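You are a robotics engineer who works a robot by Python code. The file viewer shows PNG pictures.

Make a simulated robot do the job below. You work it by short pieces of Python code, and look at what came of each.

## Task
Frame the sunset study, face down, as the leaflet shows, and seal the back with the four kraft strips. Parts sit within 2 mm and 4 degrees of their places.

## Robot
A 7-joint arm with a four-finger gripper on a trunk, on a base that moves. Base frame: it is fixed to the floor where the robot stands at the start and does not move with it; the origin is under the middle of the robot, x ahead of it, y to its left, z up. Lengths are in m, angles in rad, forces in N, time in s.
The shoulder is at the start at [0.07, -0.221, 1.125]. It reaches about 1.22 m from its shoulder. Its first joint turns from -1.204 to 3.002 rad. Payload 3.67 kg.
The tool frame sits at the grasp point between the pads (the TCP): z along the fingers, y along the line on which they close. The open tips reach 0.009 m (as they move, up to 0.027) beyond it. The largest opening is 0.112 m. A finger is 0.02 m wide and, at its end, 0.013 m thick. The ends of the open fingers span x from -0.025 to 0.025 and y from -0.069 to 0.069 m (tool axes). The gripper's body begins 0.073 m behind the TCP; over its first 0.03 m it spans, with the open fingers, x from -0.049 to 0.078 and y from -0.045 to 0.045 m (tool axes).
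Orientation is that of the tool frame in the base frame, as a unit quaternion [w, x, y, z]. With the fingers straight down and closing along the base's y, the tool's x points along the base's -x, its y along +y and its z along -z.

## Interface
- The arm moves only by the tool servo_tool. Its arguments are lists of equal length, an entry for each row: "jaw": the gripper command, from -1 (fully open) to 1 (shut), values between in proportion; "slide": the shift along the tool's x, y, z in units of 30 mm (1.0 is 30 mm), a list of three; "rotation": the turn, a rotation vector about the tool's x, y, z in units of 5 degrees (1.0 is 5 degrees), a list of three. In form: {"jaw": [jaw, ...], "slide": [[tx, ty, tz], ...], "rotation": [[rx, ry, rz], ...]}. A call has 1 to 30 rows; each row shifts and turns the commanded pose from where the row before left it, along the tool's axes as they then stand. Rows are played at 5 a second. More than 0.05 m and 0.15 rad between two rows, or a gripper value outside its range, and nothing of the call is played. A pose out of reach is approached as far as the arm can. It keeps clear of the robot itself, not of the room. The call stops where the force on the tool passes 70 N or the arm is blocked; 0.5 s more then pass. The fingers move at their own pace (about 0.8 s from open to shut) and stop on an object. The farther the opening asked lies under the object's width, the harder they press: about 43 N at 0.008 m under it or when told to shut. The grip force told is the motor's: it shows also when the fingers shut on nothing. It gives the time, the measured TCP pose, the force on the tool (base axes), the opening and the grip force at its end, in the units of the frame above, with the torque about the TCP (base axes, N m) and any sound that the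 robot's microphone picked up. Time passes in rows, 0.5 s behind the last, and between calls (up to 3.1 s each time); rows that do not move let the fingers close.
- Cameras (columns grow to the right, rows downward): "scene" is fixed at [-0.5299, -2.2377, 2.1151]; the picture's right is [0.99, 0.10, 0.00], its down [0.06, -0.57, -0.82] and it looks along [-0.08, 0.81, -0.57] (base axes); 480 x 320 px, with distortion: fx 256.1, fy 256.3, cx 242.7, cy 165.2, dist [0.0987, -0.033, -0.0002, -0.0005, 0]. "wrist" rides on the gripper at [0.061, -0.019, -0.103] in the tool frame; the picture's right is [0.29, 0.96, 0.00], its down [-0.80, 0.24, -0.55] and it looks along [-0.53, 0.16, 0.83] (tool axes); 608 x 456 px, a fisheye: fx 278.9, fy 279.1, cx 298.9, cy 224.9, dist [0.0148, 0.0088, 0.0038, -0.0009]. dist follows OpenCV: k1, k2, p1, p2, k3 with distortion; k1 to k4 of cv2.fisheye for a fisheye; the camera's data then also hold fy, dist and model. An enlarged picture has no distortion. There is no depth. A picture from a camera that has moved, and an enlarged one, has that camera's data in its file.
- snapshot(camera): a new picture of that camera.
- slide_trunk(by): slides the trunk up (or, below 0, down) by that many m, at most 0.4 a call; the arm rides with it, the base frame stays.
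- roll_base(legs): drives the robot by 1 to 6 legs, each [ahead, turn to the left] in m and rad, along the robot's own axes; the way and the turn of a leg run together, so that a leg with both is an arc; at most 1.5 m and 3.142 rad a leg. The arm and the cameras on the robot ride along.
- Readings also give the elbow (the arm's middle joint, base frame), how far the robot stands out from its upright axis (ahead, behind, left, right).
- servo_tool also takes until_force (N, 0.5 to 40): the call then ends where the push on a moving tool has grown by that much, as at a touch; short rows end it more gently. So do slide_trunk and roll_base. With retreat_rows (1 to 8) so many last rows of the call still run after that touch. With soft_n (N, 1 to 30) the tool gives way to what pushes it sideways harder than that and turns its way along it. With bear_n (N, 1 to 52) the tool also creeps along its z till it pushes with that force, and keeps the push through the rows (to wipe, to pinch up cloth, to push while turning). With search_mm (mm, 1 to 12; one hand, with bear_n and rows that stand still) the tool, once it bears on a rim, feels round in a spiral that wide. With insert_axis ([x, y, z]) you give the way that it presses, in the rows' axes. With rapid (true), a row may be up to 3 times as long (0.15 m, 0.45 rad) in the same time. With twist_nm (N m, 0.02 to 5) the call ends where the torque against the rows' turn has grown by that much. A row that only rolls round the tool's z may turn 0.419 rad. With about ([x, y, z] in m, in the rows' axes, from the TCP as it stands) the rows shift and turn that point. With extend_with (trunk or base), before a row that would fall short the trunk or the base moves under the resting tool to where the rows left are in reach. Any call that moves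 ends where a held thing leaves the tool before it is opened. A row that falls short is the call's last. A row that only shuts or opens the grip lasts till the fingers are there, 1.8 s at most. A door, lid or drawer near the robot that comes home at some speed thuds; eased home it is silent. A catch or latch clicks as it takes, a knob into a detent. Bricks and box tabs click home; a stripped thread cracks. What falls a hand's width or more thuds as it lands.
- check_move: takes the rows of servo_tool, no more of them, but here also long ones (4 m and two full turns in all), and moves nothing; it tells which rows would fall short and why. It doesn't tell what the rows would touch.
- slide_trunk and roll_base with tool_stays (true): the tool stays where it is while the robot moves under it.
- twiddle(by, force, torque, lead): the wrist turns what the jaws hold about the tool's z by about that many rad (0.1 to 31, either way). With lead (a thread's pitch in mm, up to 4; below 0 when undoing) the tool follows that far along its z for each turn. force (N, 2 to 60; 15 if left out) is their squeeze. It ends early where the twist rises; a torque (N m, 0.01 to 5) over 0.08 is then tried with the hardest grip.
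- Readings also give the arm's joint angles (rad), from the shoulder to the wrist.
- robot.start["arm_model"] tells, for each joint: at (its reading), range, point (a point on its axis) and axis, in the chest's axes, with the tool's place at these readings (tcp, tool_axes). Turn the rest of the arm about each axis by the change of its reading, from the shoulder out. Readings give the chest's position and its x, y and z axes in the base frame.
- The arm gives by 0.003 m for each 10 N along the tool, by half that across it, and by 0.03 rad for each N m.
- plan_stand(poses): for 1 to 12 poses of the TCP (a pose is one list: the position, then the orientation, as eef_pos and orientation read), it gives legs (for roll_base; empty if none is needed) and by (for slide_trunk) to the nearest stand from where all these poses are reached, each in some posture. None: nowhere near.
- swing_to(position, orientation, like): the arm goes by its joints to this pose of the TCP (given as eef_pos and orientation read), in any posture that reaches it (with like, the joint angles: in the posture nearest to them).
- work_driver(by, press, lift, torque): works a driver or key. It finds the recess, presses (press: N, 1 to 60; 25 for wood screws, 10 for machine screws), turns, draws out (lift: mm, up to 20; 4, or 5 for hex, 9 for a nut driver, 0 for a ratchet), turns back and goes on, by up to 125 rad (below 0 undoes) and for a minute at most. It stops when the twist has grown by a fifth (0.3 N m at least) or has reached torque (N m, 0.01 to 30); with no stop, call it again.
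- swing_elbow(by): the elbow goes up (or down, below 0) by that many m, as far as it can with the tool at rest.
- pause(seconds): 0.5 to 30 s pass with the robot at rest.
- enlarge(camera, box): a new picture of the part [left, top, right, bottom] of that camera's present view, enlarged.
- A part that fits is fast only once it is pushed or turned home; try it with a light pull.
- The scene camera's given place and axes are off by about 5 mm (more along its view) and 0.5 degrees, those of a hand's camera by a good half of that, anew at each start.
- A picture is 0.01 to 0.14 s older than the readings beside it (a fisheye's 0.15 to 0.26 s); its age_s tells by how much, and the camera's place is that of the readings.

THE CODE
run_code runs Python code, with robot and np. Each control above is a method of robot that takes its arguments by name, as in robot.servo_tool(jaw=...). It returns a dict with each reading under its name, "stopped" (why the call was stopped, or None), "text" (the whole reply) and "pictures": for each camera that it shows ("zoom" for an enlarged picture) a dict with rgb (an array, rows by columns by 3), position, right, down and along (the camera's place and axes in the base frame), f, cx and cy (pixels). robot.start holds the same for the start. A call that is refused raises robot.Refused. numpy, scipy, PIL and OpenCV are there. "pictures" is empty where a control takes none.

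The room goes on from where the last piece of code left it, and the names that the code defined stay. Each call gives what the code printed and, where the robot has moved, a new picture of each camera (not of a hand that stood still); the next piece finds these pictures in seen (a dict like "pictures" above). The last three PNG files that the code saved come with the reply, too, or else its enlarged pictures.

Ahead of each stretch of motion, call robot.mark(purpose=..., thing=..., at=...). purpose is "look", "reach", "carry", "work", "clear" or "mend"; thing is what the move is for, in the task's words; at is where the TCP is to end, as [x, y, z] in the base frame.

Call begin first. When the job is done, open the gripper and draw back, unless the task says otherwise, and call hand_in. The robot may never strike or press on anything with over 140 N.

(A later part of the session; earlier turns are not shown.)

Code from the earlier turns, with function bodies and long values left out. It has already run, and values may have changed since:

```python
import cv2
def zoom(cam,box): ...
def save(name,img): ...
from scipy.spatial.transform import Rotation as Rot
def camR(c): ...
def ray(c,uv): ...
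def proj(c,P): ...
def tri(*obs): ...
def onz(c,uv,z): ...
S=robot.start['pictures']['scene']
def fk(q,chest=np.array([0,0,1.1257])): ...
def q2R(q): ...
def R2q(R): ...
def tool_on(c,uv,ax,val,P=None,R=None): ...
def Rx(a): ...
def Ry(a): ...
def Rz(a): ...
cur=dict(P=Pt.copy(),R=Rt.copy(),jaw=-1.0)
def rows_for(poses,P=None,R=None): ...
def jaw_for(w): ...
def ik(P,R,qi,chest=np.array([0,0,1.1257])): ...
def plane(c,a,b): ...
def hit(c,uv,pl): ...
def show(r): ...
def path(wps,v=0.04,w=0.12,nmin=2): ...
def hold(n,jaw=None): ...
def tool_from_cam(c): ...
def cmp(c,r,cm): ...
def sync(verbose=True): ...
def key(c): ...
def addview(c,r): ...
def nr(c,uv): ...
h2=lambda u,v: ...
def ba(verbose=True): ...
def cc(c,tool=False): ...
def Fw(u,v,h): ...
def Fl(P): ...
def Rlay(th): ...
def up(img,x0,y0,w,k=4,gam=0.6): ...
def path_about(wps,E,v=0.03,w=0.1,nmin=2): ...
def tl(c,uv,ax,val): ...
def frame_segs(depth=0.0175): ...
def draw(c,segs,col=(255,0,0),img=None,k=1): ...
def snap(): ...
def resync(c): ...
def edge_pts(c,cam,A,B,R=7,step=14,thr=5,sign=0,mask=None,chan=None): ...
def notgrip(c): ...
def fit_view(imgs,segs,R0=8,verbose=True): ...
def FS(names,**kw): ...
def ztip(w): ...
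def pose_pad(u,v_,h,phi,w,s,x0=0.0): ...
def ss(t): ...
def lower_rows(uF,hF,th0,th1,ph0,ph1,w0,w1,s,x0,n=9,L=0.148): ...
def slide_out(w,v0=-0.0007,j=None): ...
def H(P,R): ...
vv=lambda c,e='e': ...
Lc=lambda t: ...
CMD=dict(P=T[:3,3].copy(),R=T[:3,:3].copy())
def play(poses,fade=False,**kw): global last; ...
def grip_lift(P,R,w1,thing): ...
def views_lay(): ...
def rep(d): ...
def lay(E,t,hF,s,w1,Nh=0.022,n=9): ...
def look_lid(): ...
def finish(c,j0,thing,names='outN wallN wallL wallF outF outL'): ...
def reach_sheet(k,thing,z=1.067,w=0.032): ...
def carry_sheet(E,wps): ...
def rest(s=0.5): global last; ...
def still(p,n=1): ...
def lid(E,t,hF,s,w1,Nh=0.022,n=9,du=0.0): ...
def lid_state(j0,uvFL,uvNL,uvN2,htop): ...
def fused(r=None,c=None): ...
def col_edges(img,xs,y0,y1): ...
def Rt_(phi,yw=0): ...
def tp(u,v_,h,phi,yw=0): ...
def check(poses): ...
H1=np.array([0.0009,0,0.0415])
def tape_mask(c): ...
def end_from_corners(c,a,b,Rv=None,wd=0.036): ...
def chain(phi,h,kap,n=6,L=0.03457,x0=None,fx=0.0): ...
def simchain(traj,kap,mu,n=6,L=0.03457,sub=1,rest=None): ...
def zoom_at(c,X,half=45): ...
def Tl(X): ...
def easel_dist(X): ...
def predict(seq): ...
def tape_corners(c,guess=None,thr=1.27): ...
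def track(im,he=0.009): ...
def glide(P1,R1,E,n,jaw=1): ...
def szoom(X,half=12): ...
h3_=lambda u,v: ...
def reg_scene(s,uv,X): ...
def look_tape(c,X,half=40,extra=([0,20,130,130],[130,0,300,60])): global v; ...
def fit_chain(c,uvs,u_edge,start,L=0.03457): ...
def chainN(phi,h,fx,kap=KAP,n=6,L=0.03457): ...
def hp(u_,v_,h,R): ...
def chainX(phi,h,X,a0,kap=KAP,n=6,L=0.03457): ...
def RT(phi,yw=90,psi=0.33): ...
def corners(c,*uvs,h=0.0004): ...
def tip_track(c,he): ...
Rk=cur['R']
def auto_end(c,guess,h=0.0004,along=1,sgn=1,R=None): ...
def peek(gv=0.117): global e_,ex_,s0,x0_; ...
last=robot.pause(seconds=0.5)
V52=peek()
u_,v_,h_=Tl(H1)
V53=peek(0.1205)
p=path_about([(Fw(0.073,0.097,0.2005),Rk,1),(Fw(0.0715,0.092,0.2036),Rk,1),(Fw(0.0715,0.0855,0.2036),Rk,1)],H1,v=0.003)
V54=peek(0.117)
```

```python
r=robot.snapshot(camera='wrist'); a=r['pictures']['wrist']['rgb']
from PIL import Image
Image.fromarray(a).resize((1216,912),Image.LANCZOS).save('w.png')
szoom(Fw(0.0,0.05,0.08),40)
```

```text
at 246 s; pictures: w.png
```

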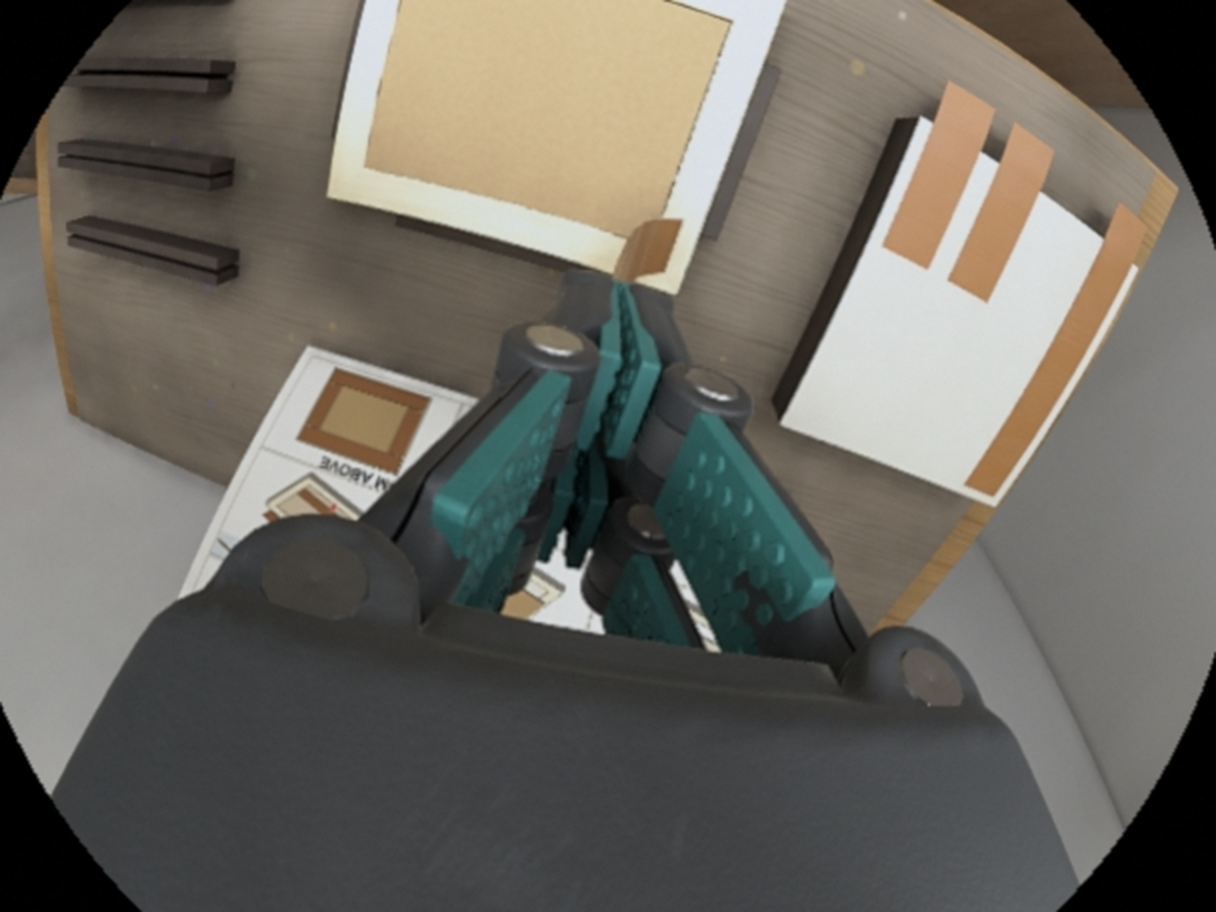

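```python
s0=szoom(Fw(0.07,0.05,0.1),36);save('s.png',cv2.resize(s0['rgb'],None,fx=2,fy=2,interpolation=cv2.INTER_CUBIC))
print(last['text'])
```

```text
t: 246.1
eef_pos: [0.7897, 0.4054, 1.178]
orientation: [-0.007, 0.022, 0.998, -0.06]
wrist_force: [0.6, -0.3, 0.6]
mean force: [-0.35, 0.0, 0.07]
ft_torque: [-0.01, 0.0, 0.01]
opening: 0.0004
grip_force: 37.2
joint angles: [2.356, 0.389, 0.672, 1.255, 2.391, 1.522, -1.908]
elbow: [0.5927, -0.0041, 1.4501]
joints allow a turn about the tool's z of: [5.061, -1.222]
trunk travel left (down, up): [-0.572, 0.268]
robot x, y, heading: [-0.0031, 0.0023, 0.736]
stands out: [0.933, 0.28, 0.3, 0.495]
chest position: [0.0006, 0.0004, 1.1241]
chest axes: [[0.7416, 0.6708, -0.0002], [-0.6708, 0.7416, 0.0003], [0.0004, -0.0001, 1.0]]
at 246 s; pictures: s.png
```

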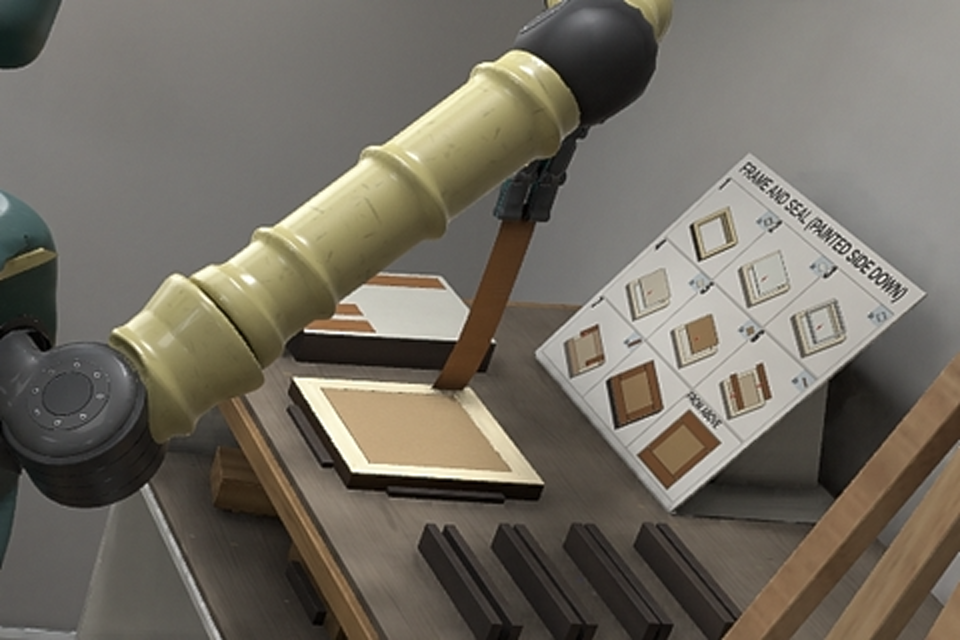

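```python
u_,v_=proj(S,Fw(0.07,0.05,0.1))[0];print(u_,v_)
l=int(u_-54);t=int(v_-36)
def sb(x0,y0,x1,y1): return [int(l+x0/960*108),int(t+y0/640*72),int(l+x1/960*108),int(t+y1/640*72)]
z=zoom('scene',sb(540,300,840,500));save('s.png',cv2.resize(z['rgb'],None,fx=2.5,fy=2.5,interpolation=cv2.INTER_CUBIC))
z=zoom('wrist',[100,165,240,270]);save('w.png',cv2.resize(z['rgb'][::-1,::-1],None,fx=2,fy=2,interpolation=cv2.INTER_CUBIC))
```

```text
400.68328600745326 112.03517170330379
at 246 s; pictures: s.png, w.png
```

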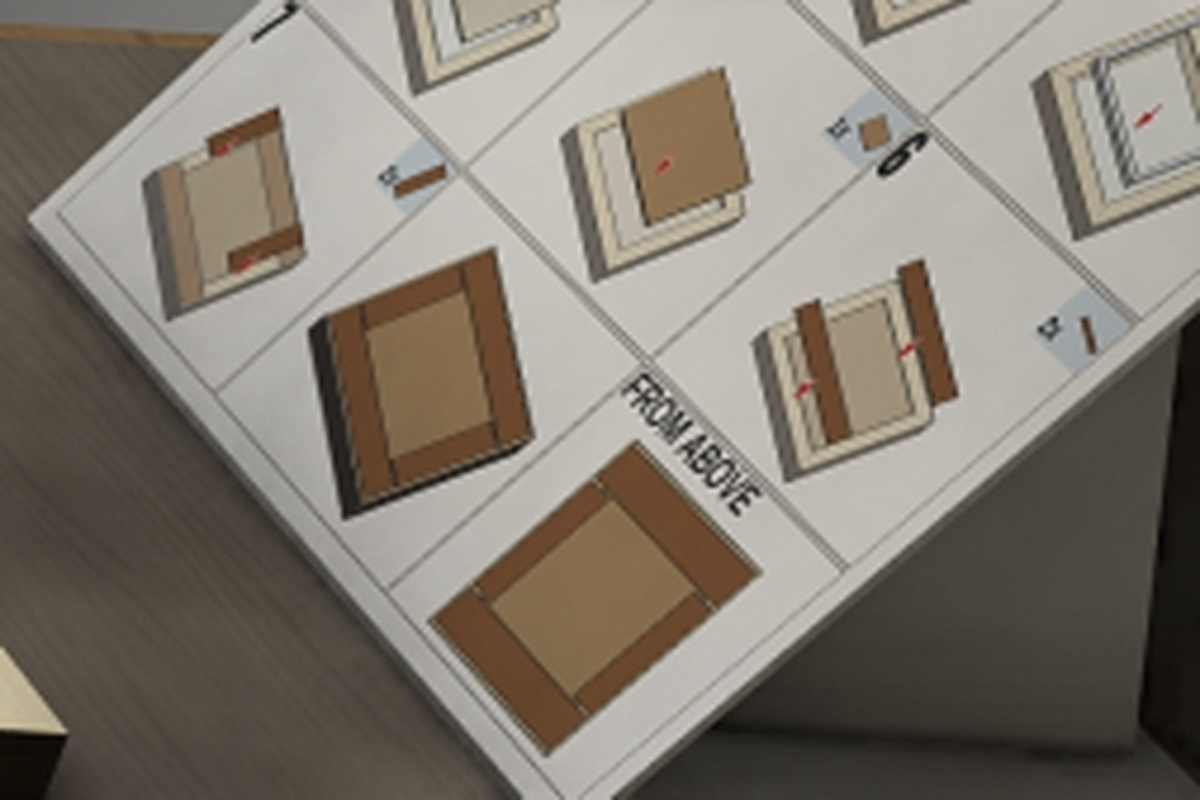

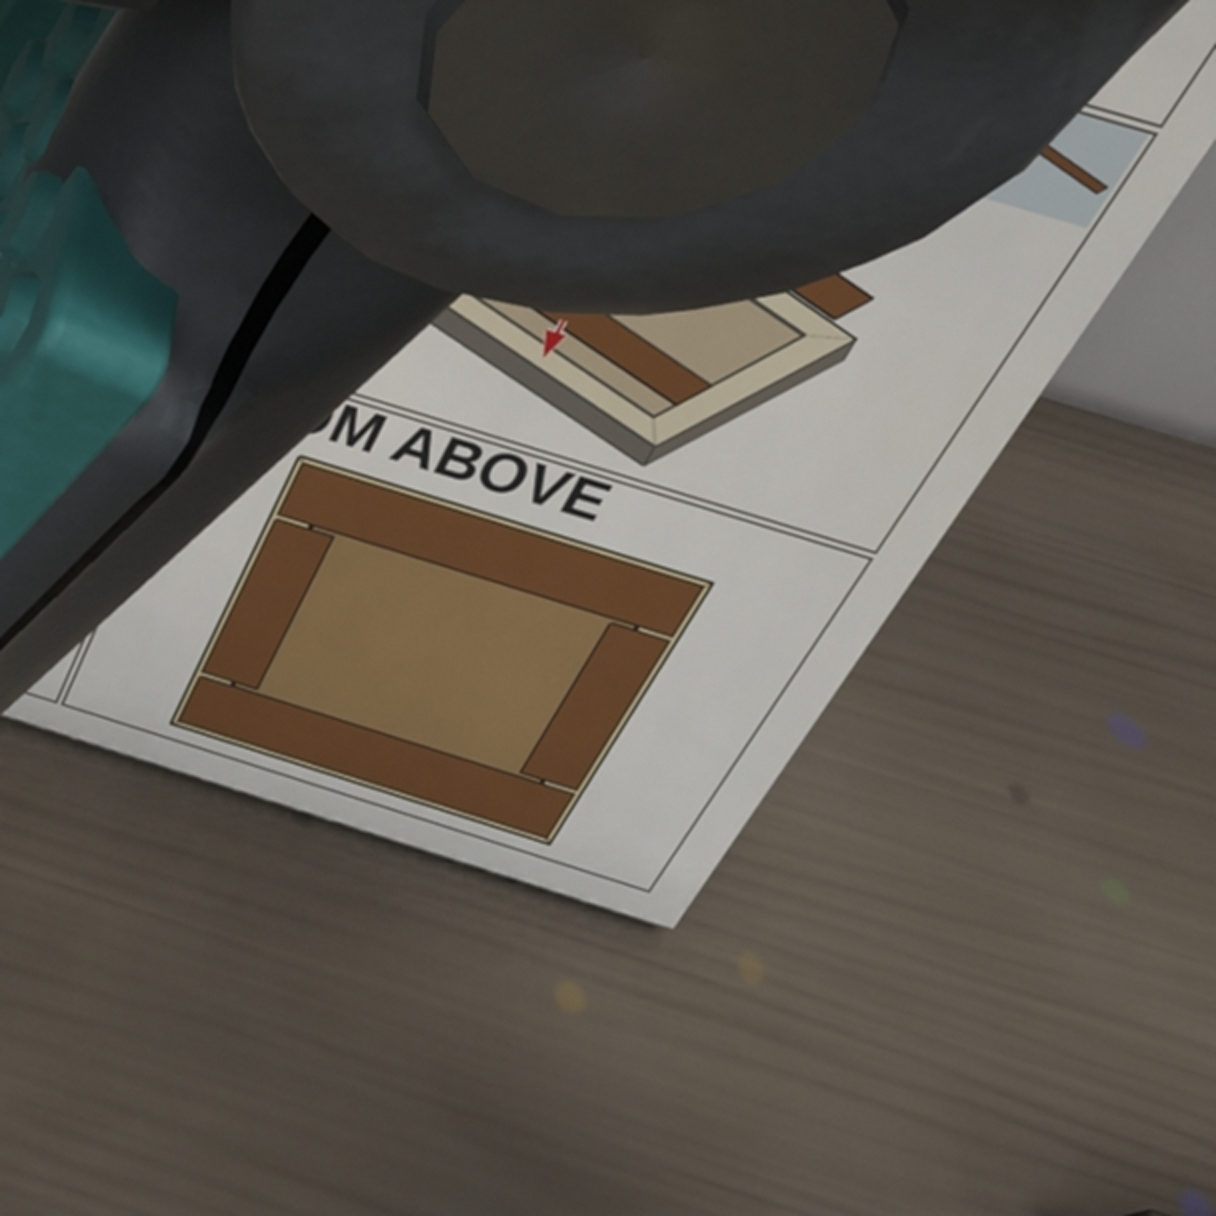

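```python
resync(V54)
a0=np.deg2rad([95,95,92,85,72,55.])
for h in (0.204,0.196,0.192,0.19,0.188,0.186,0.184):
    o=[]
    for X in (0.02,0.023,0.026,0.03):
        a,sol=chainX(97,h,X,a0);o.append((round(float(np.rad2deg(a[-1]))),round(float(sol[1]/sol[0]),2)))
    print(h,o)
Rk=RT(97)
robot.mark(purpose='carry',thing='long kraft strip',at=[float(x) for x in hp(0.075,0.090,0.1885,Rk)[0]])
p=path_about([(Fw(0.071,0.088,0.191),Rk,1),(Fw(0.072,0.089,0.1887),Rk,1),(Fw(0.075,0.0905,0.1885),Rk,1)],H1,v=0.003,w=0.02)
play(still(p,3));V55=peek(0.116)
```

```text
0.204 [(68, -0.05), (68, -0.0), (69, 0.09), (71, 0.96)]
0.196 [(47, -0.18), (47, -0.17), (47, -0.16), (48, -0.14)]
0.192 [(40, -0.22), (40, -0.21), (40, -0.21), (40, -0.19)]
0.19 [(37, -0.24), (37, -0.23), (37, -0.22), (37, -0.21)]
0.188 [(34, -0.26), (33, -0.25), (33, -0.24), (33, -0.23)]
0.186 [(31, -0.27), (30, -0.27), (30, -0.26), (30, -0.24)]
0.184 [(28, -0.29), (27, -0.28), (27, -0.27), (27, -0.26)]
t 248.4 pos [0.7948, 0.4115, 1.162] err mm [-0.1 -0.3 -1. ] rot err deg [ 0.22 -0.29 -0.34] F [-0.5, 0.1, -0.6] T [-0.01, 0.02, -0.02] open 0.0004 grip 37.3 stopped None
   q [2.334, 0.384, 0.672, 1.248, 2.381, 1.503, -1.897] elbow [0.5959, 0.0057, 1.4433] chest [0.0006, 0.0004, 1.1241]
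    {'mean force': [0.06, -0.11, 0.03], "joints allow a turn about the tool's z of": [5.061, -1.222]}
  fused-cmd mm [-0.3  0.4 -0.1] deg [ 0.15 -0.24 -0.36]
  view fit d mm [ 0.58 -0.09 -0.5 ] deg [ 0.02 -0.06  0.05]
   {'outN': (13, -0.01), 'outL': (30, 0.02), 'outF': (34, -0.02), 'outR': (23, -0.01)}
  hinge [0.0754 0.0909 0.1879]
  end: {'end': 115.28, 'skew': -0.26, 's1': 58.34, 's2': 94.42}
at 248 s; pictures: scene, wrist, a0.png, a1.png
```

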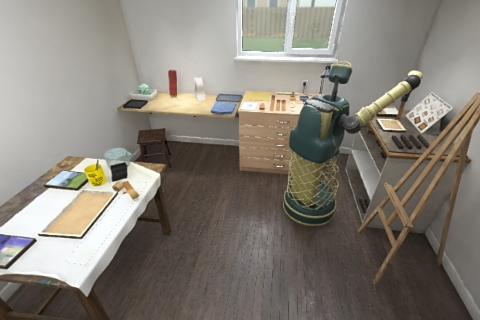

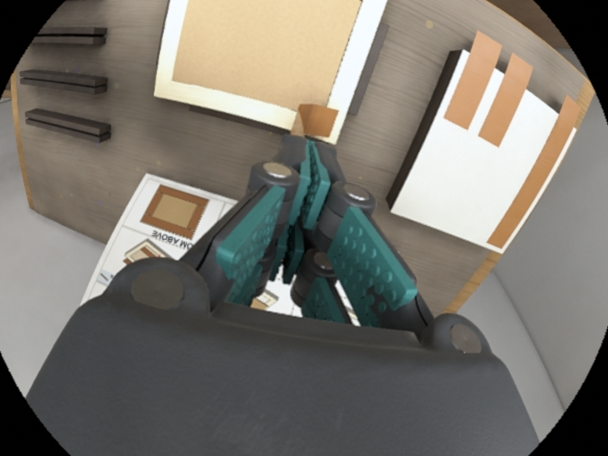

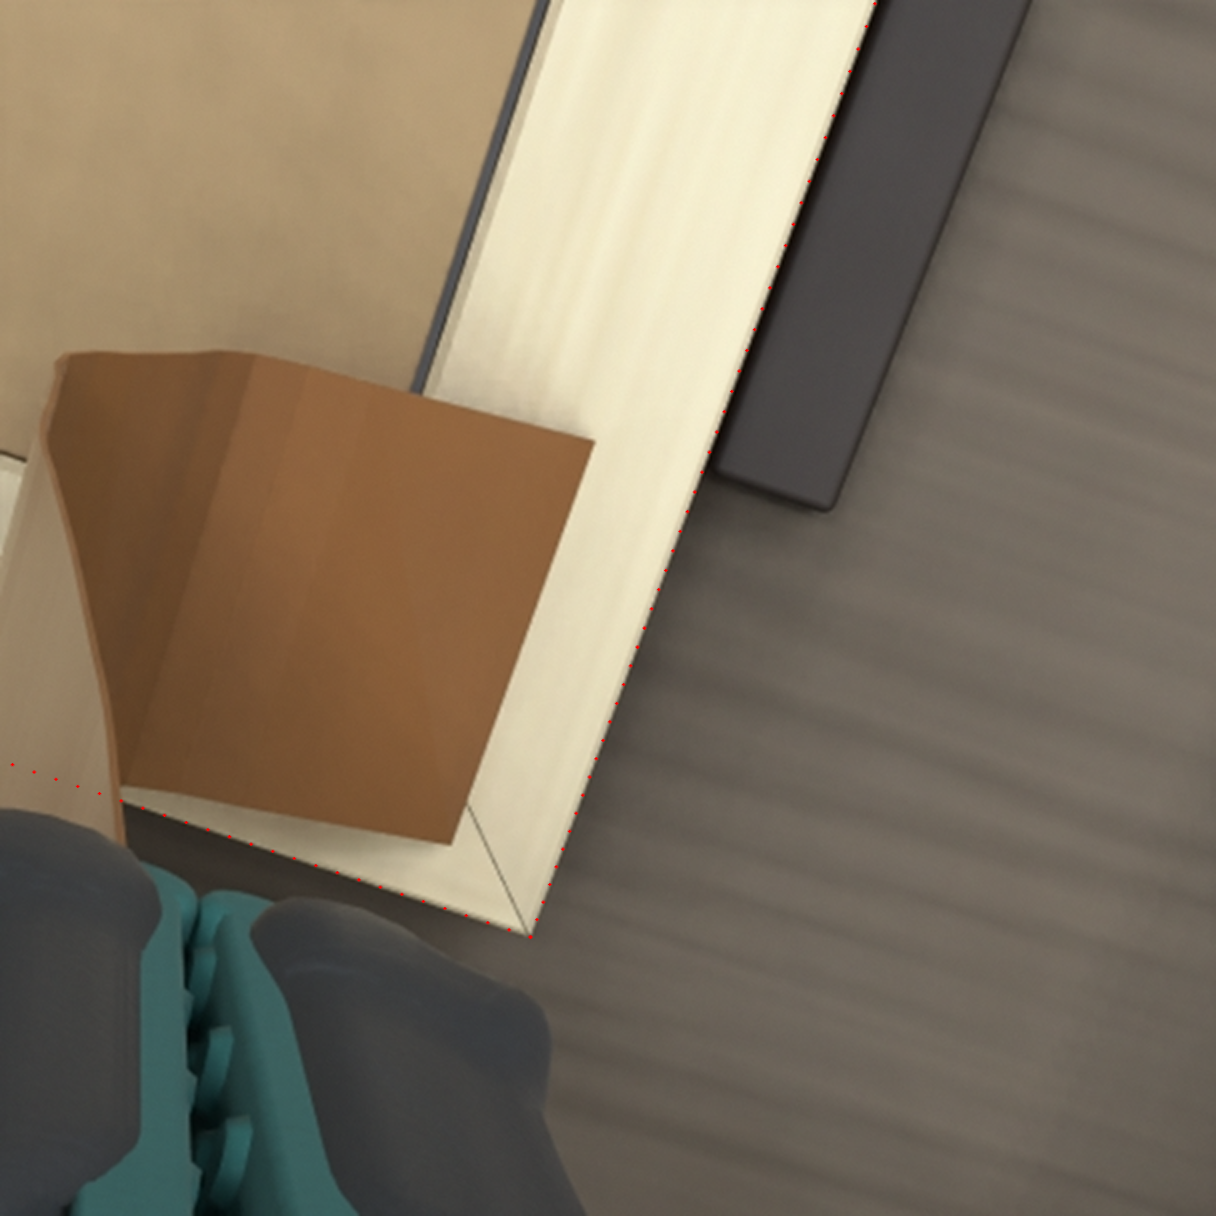

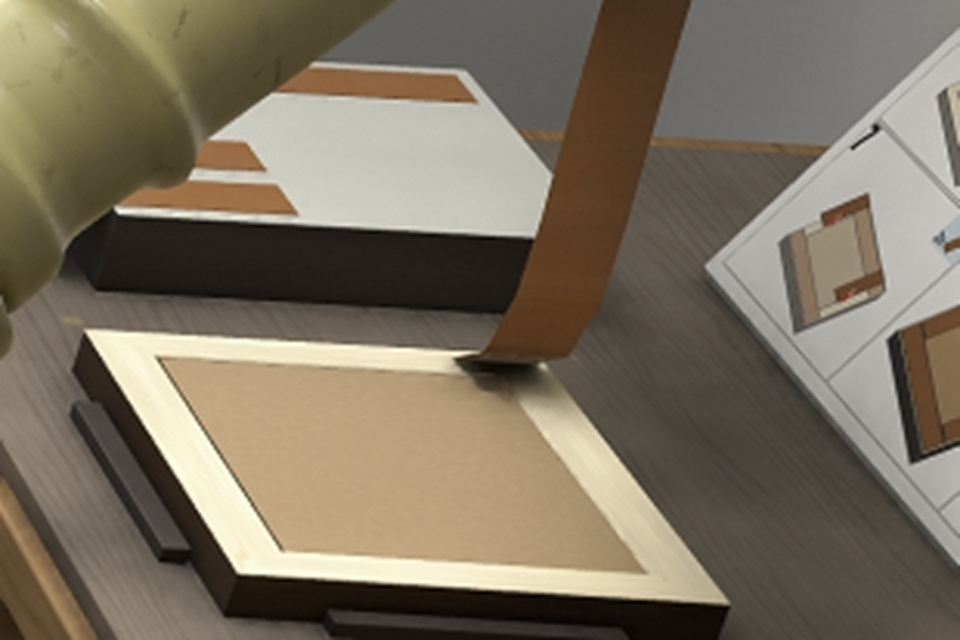

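```python
resync(V55);Rn=cur['R'].copy()
robot.mark(purpose='carry',thing='long kraft strip',at=[float(x) for x in hp(0.0804,0.0945,0.1875,Rn)[0]])
p=path_about([(Fw(0.0804,0.0945,0.1875),Rn,1)],H1,v=0.002,w=0.02)
play(still(p,3));V56=peek(0.118)
```

```text
t 250.1 pos [0.7991, 0.4139, 1.1632] err mm [-1.2 -1.5  1.2] rot err deg [ 0.05  0.01 -0.04] F [-0.1, 0.6, 0.2] T [0.0, -0.02, 0.0] open 0.0004 grip 36.6 stopped None
   q [2.325, 0.379, 0.674, 1.227, 2.379, 1.51, -1.906] elbow [0.5933, 0.0091, 1.4427] chest [0.0006, 0.0003, 1.1241]
    {'mean force': [-0.25, 0.08, 0.32], "joints allow a turn about the tool's z of": [5.061, -1.222]}
  fused-cmd mm [-0.8  0.   1.4] deg [ 0.    0.06 -0.09]
  view fit d mm [ 0.38  0.04 -0.53] deg [ 0.01 -0.04  0.06]
   {'outN': (8, -0.04), 'outL': (31, 0.01), 'outF': (36, -0.02), 'outR': (28, 0.0)}
  hinge [0.0799 0.0946 0.1884]
  end: {'end': 117.76, 'skew': -0.3, 's1': 62.76, 's2': 98.87}
at 250 s; pictures: scene, wrist, a0.png, a1.png
```

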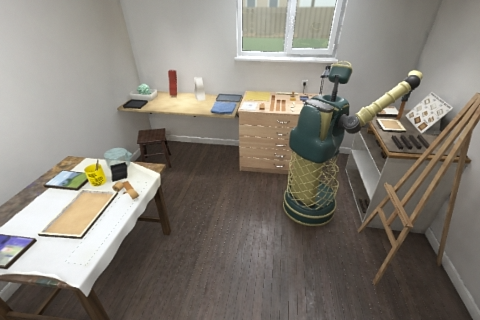

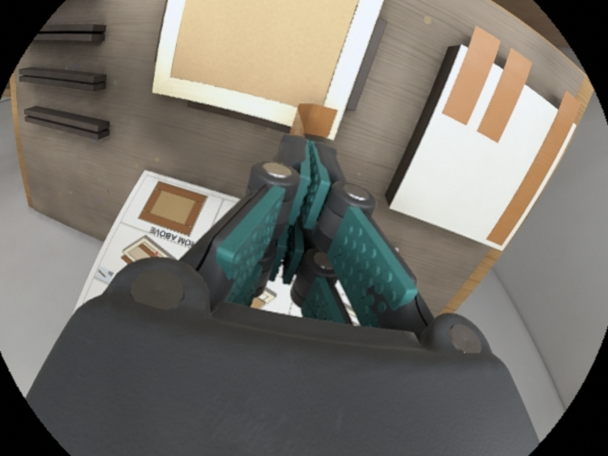

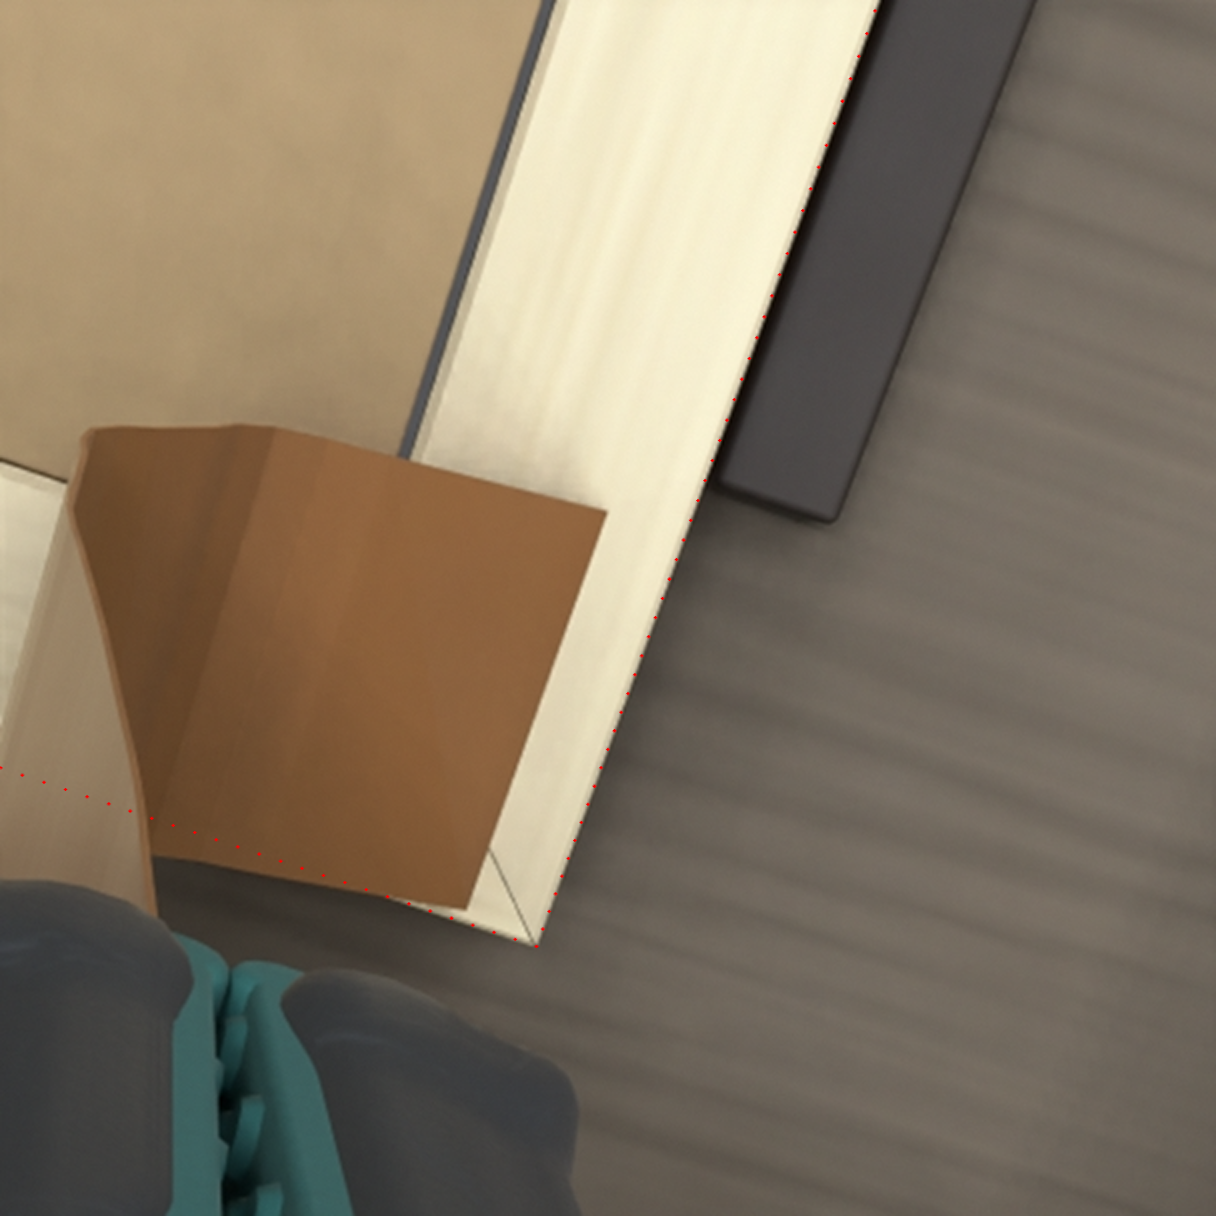

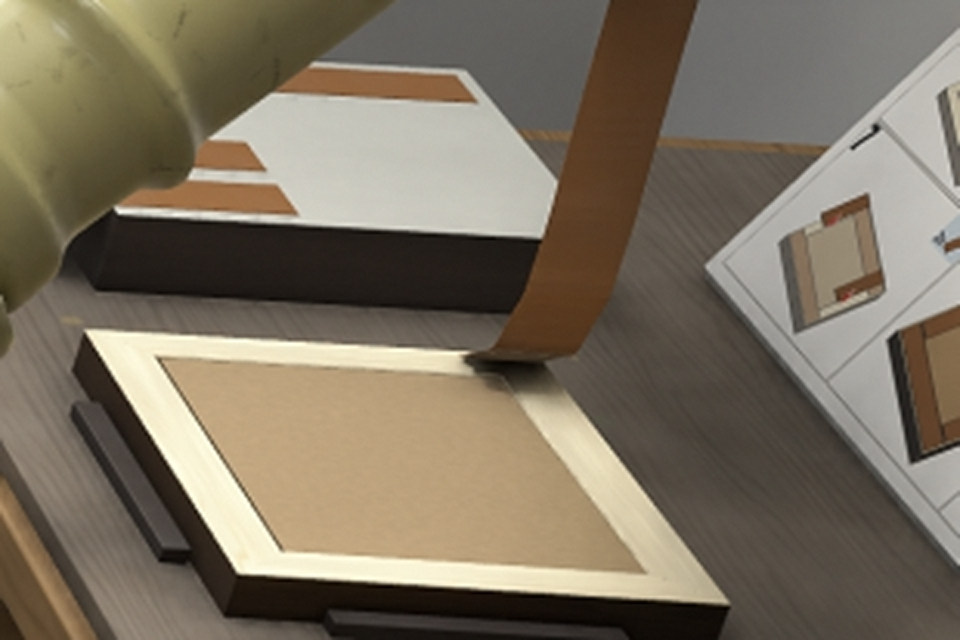

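```python
resync(V56);Rn=cur['R'].copy()
robot.mark(purpose='carry',thing='long kraft strip',at=[float(x) for x in hp(0.0755,0.0975,0.1875,Rn)[0]])
p=path_about([(Fw(0.0755,0.0975,0.1875),Rn,1)],H1,v=0.002,w=0.02)
play(still(p,3));V57=peek(0.118)
```

```text
t 251.8 pos [0.7941, 0.4185, 1.1617] err mm [-1.5 -0.1 -0.3] rot err deg [ 0.04 -0.02 -0.02] F [0.2, -0.7, -0.2] T [-0.01, 0.01, 0.0] open 0.0004 grip 37.4 stopped None
   q [2.325, 0.375, 0.677, 1.234, 2.381, 1.504, -1.897] elbow [0.5957, 0.0089, 1.4424] chest [0.0006, 0.0003, 1.1241]
    {'mean force': [0.07, -0.08, -0.44], "joints allow a turn about the tool's z of": [5.061, -1.222]}
  fused-cmd mm [-0.5 -0.2  0.4] deg [-0.02 -0.01 -0.05]
  view fit d mm [-0.05 -0.07 -1.09] deg [ 0.02 -0.01  0.05]
   {'outN': (12, -0.02), 'outL': (31, -0.03), 'outF': (46, 0.01), 'outR': (29, 0.01)}
  hinge [0.075  0.0972 0.1868]
  end: {'end': 124.46, 'skew': -0.19, 's1': 57.9, 's2': 94.03}
at 252 s; pictures: scene, wrist, a0.png, a1.png
```

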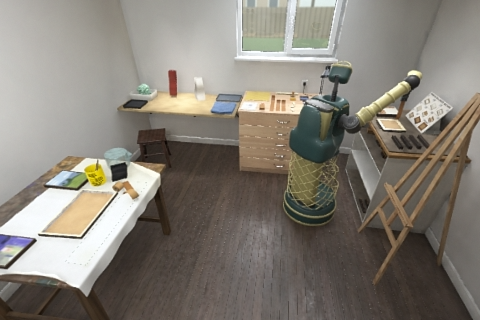

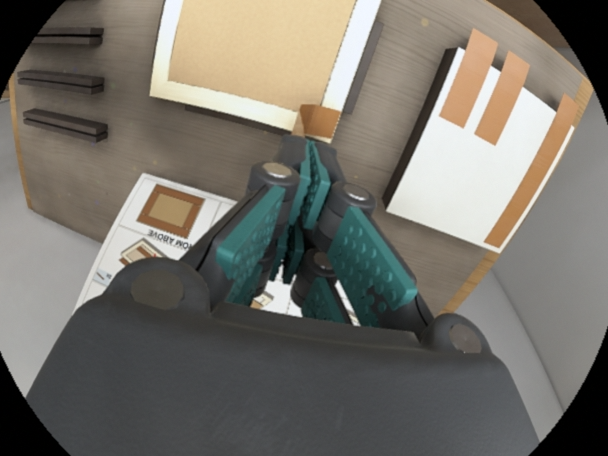

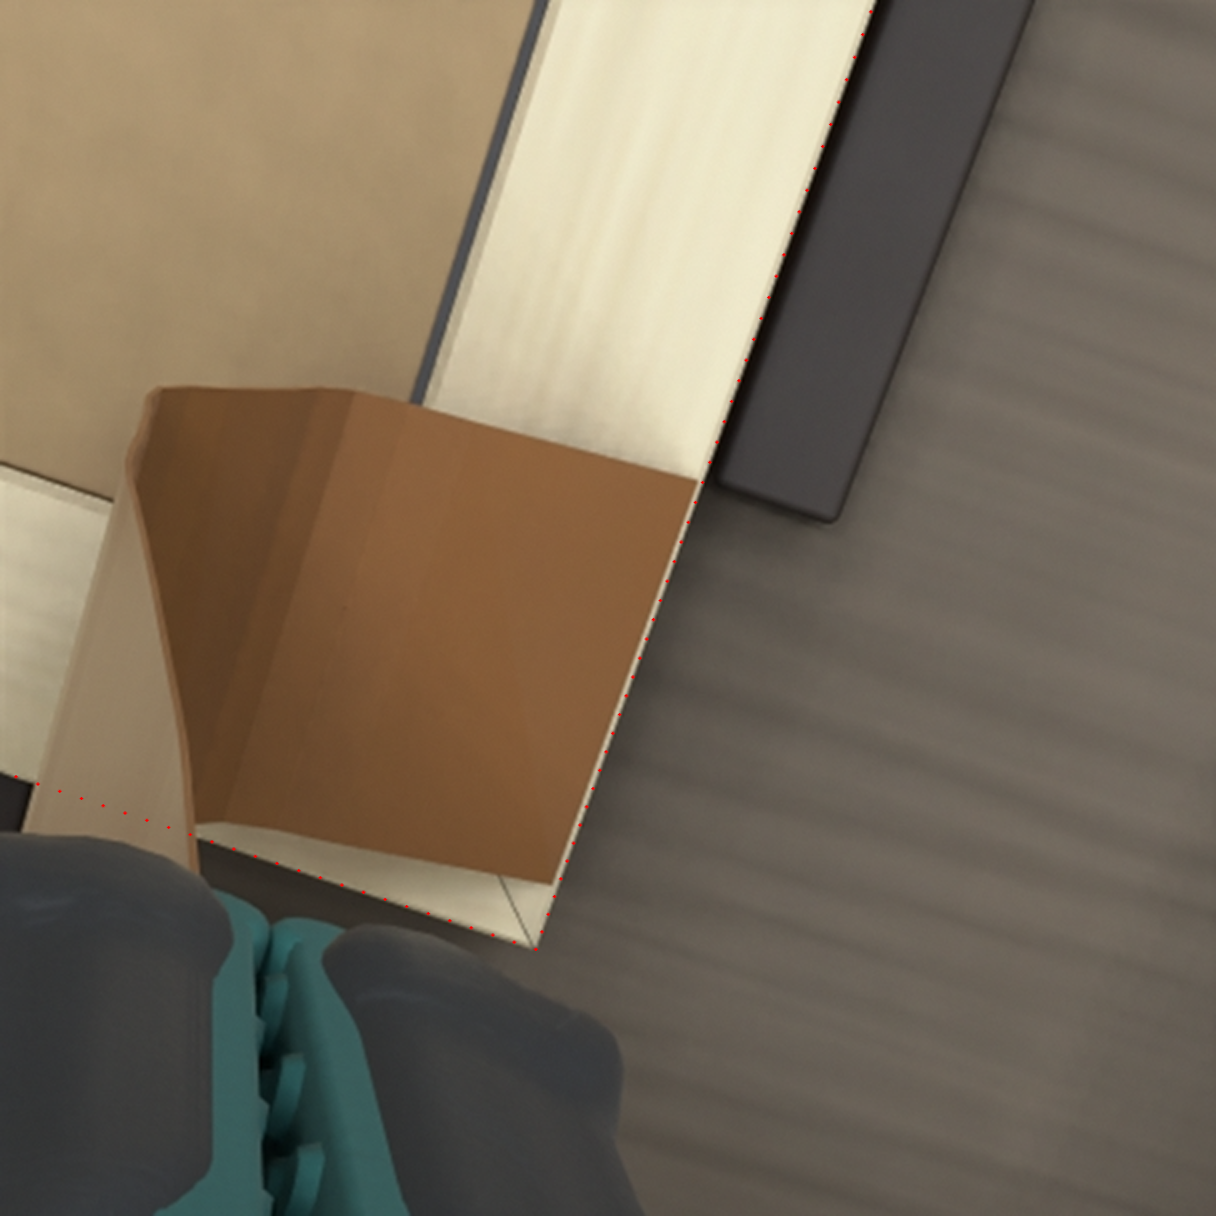

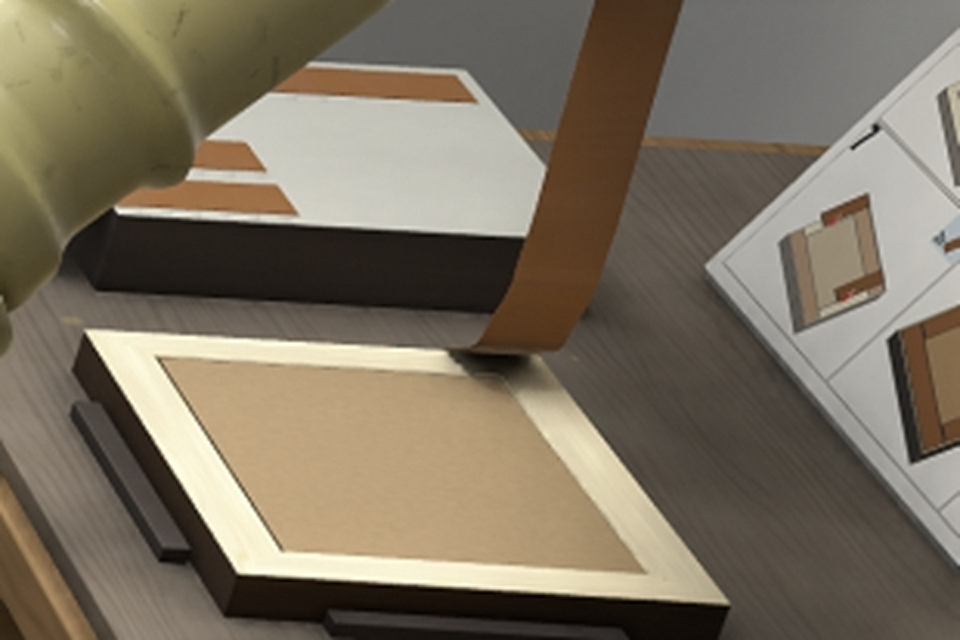

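```python
for ph in (97,85):
  for h in (0.196,0.192,0.188,0.18,0.17):
    o=[]
    for fx in (0,0.1,0.2,0.3,0.4):
        X,al,N=chainN(ph,h,fx);o.append((round(X*1e3,1),round(al),round(fx/N,2)))
    print(ph,h,[tuple(map(float,x)) for x in o])
```

```text
97 0.196 [(42.2, 50.0, 0.0), (45.9, 51.0, 0.09), (48.9, 52.0, 0.23), (51.4, 53.0, 0.44), (53.6, 54.0, 0.81)]
97 0.192 [(48.7, 43.0, 0.0), (52.5, 44.0, 0.09), (55.6, 45.0, 0.21), (58.3, 46.0, 0.38), (60.6, 47.0, 0.63)]
97 0.188 [(54.2, 37.0, 0.0), (58.0, 38.0, 0.09), (61.3, 39.0, 0.2), (64.1, 40.0, 0.34), (66.6, 42.0, 0.54)]
97 0.18 [(63.2, 27.0, 0.0), (67.1, 28.0, 0.08), (70.5, 29.0, 0.18), (73.6, 30.0, 0.3), (76.3, 31.0, 0.45)]
97 0.17 [(72.0, 15.0, 0.0), (75.9, 17.0, 0.08), (79.5, 18.0, 0.17), (82.8, 19.0, 0.27), (85.7, 21.0, 0.39)]
85 0.196 [(44.4, 50.0, 0.0), (47.9, 51.0, 0.1), (50.8, 52.0, 0.23), (53.2, 53.0, 0.44), (55.1, 54.0, 0.83)]
85 0.192 [(50.9, 43.0, 0.0), (54.5, 44.0, 0.09), (57.5, 45.0, 0.21), (60.1, 46.0, 0.38), (62.3, 48.0, 0.64)]
85 0.188 [(56.5, 37.0, 0.0), (60.1, 38.0, 0.09), (63.2, 39.0, 0.2), (66.0, 41.0, 0.34), (68.3, 42.0, 0.55)]
85 0.18 [(65.5, 27.0, 0.0), (69.2, 28.0, 0.08), (72.6, 29.0, 0.18), (75.5, 30.0, 0.3), (78.1, 32.0, 0.45)]
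85 0.17 [(74.2, 15.0, 0.0), (78.1, 17.0, 0.08), (81.6, 18.0, 0.17), (84.8, 19.0, 0.27), (87.7, 21.0, 0.39)]
at 252 s; pictures: none, as the robot has not moved
```

```python
resync(V57);Rn=cur['R'].copy()
print(np.rad2deg(Rot.from_matrix(Rn@RT(97).T).as_rotvec()))
robot.mark(purpose='carry',thing='long kraft strip',at=[float(x) for x in hp(0.0776,0.061,0.19,RT(91))[0]])
p=path_about([(Fw(0.075,0.092,0.193),Rn,1),(Fw(0.075,0.080,0.193),Rn,1),(Fw(0.0776,0.068,0.191),RT(93),1),(Fw(0.0776,0.061,0.19),RT(91),1)],H1,v=0.004,w=0.02)
play(still(p,3));V58=peek(0.120)
```

```text
[ 0.1762 -0.2937 -0.3247]
t 255.1 pos [0.7953, 0.3764, 1.1639] err mm [-0.6 -1.5 -0.9] rot err deg [-0.27  0.11  0.09] F [-0.1, -0.1, -0.4] T [0.01, 0.01, 0.03] open 0.0004 grip 37.6 stopped None
   q [2.396, 0.485, 0.667, 1.37, 2.367, 1.408, -1.892] elbow [0.5984, -0.0551, 1.4513] chest [0.0007, 0.0002, 1.1236]
    {'mean force': [0.08, -0.1, 0.02], "joints allow a turn about the tool's z of": [5.061, -1.222]}
  fused-cmd mm [-0.2 -0.8 -0.6] deg [-0.3   0.19  0.06]
  view fit d mm [-0.02  0.28  0.67] deg [-0.02 -0.    0.07]
   {'outN': (16, 0.01), 'outL': (27, 0.01), 'outF': (39, -0.01), 'outR': (30, -0.01)}
  hinge [0.0772 0.0602 0.1901]
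  end: {'end': 117.13, 'skew': 0.1, 's1': 58.39, 's2': 94.55}
at 255 s; pictures: scene, wrist, a0.png, a1.png
```

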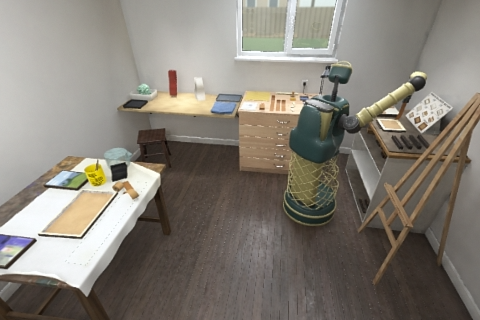

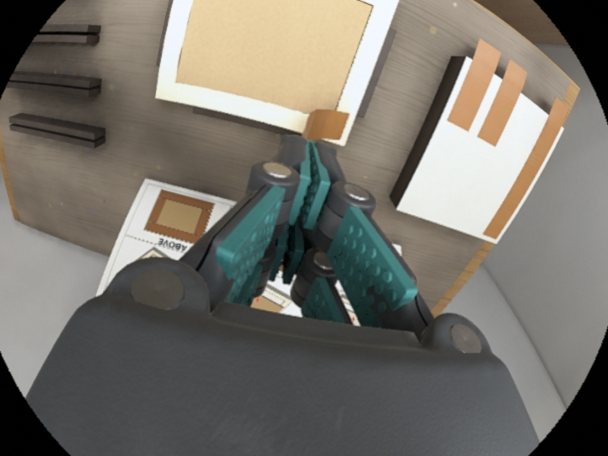

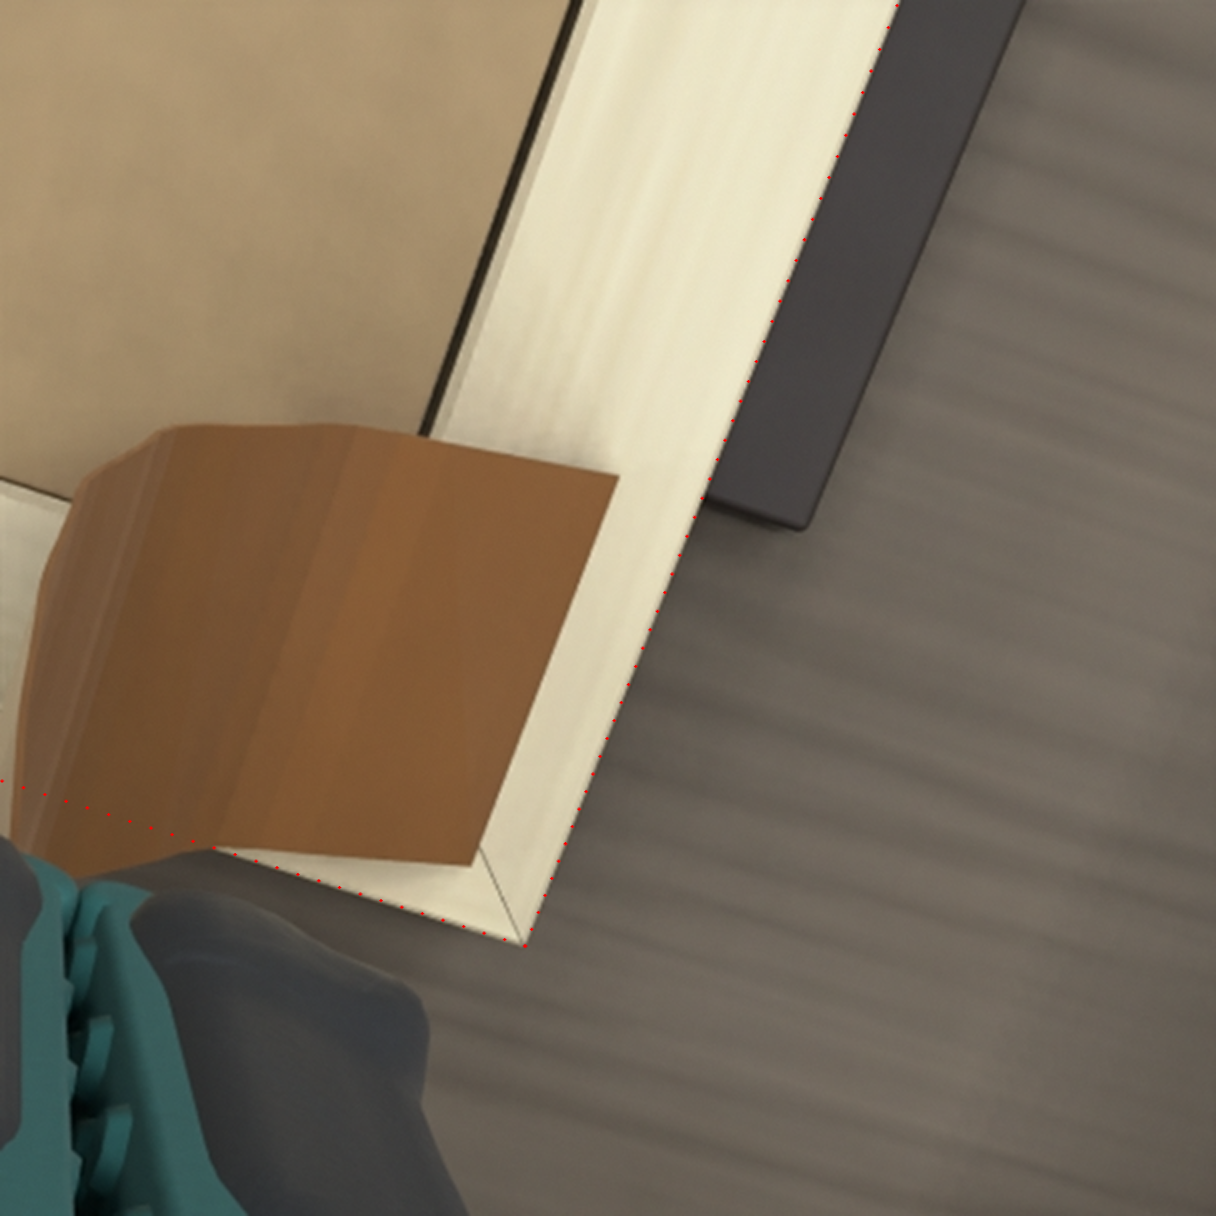

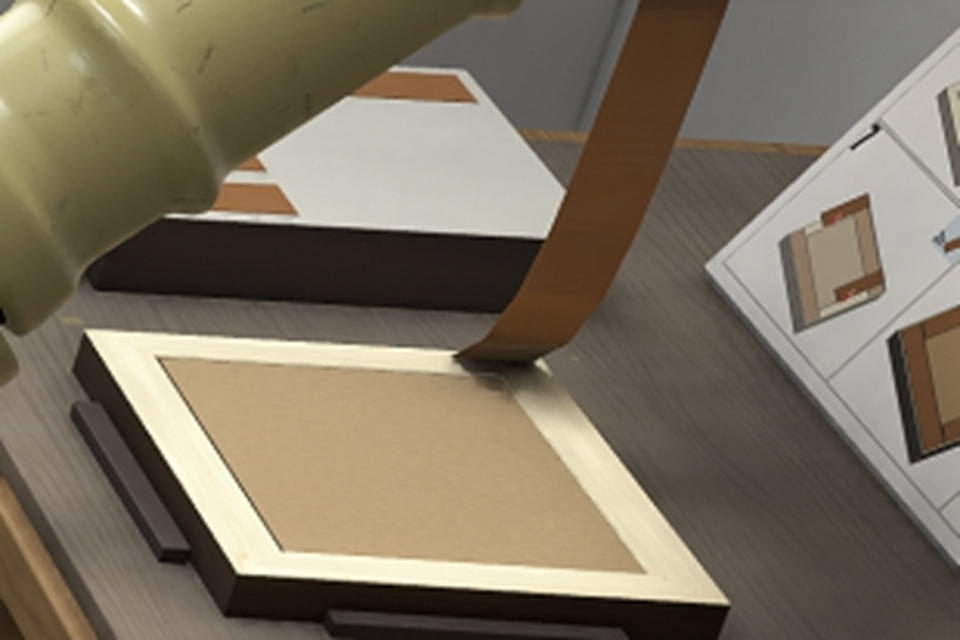

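```python
resync(V58)
robot.mark(purpose='carry',thing='long kraft strip',at=[float(x) for x in hp(0.0815,0.0955,0.188,Rk)[0]])
p=path_about([(Fw(0.0765,0.085,0.1905),RT(96),1),(Fw(0.0765,0.092,0.189),Rk,1),(Fw(0.0805,0.0940,0.188),Rk,1)],H1,v=0.004,w=0.02)
play(still(p,3));V59=peek(0.120)
```

```text
t 258.0 pos [0.8005, 0.4147, 1.1623] err mm [-0.1 -0.3 -0.2] rot err deg [ 0.22 -0.15  0.11] F [-0.3, 0.0, -0.3] T [-0.01, 0.03, 0.0] open 0.0004 grip 37.2 stopped None
   q [2.32, 0.38, 0.677, 1.22, 2.377, 1.511, -1.915] elbow [0.597, 0.008, 1.4394] chest [0.0006, 0.0004, 1.1236]
    {'mean force': [-0.29, 0.09, -0.19], "joints allow a turn about the tool's z of": [5.061, -1.222]}
  fused-cmd mm [ 0.7  0.7 -0.1] deg [ 0.19 -0.16  0.03]
  view fit d mm [ 1.06 -0.15 -0.37] deg [ 0.01 -0.07  0.05]
   {'outN': (6, 0.01), 'outL': (30, -0.01), 'outF': (33, -0.01), 'outR': (28, 0.04)}
  hinge [0.0823 0.0948 0.1875]
  end: {'end': 118.55, 'skew': 0.11, 's1': 64.79, 's2': 109.05}
at 258 s; pictures: scene, wrist, a0.png, a1.png
```

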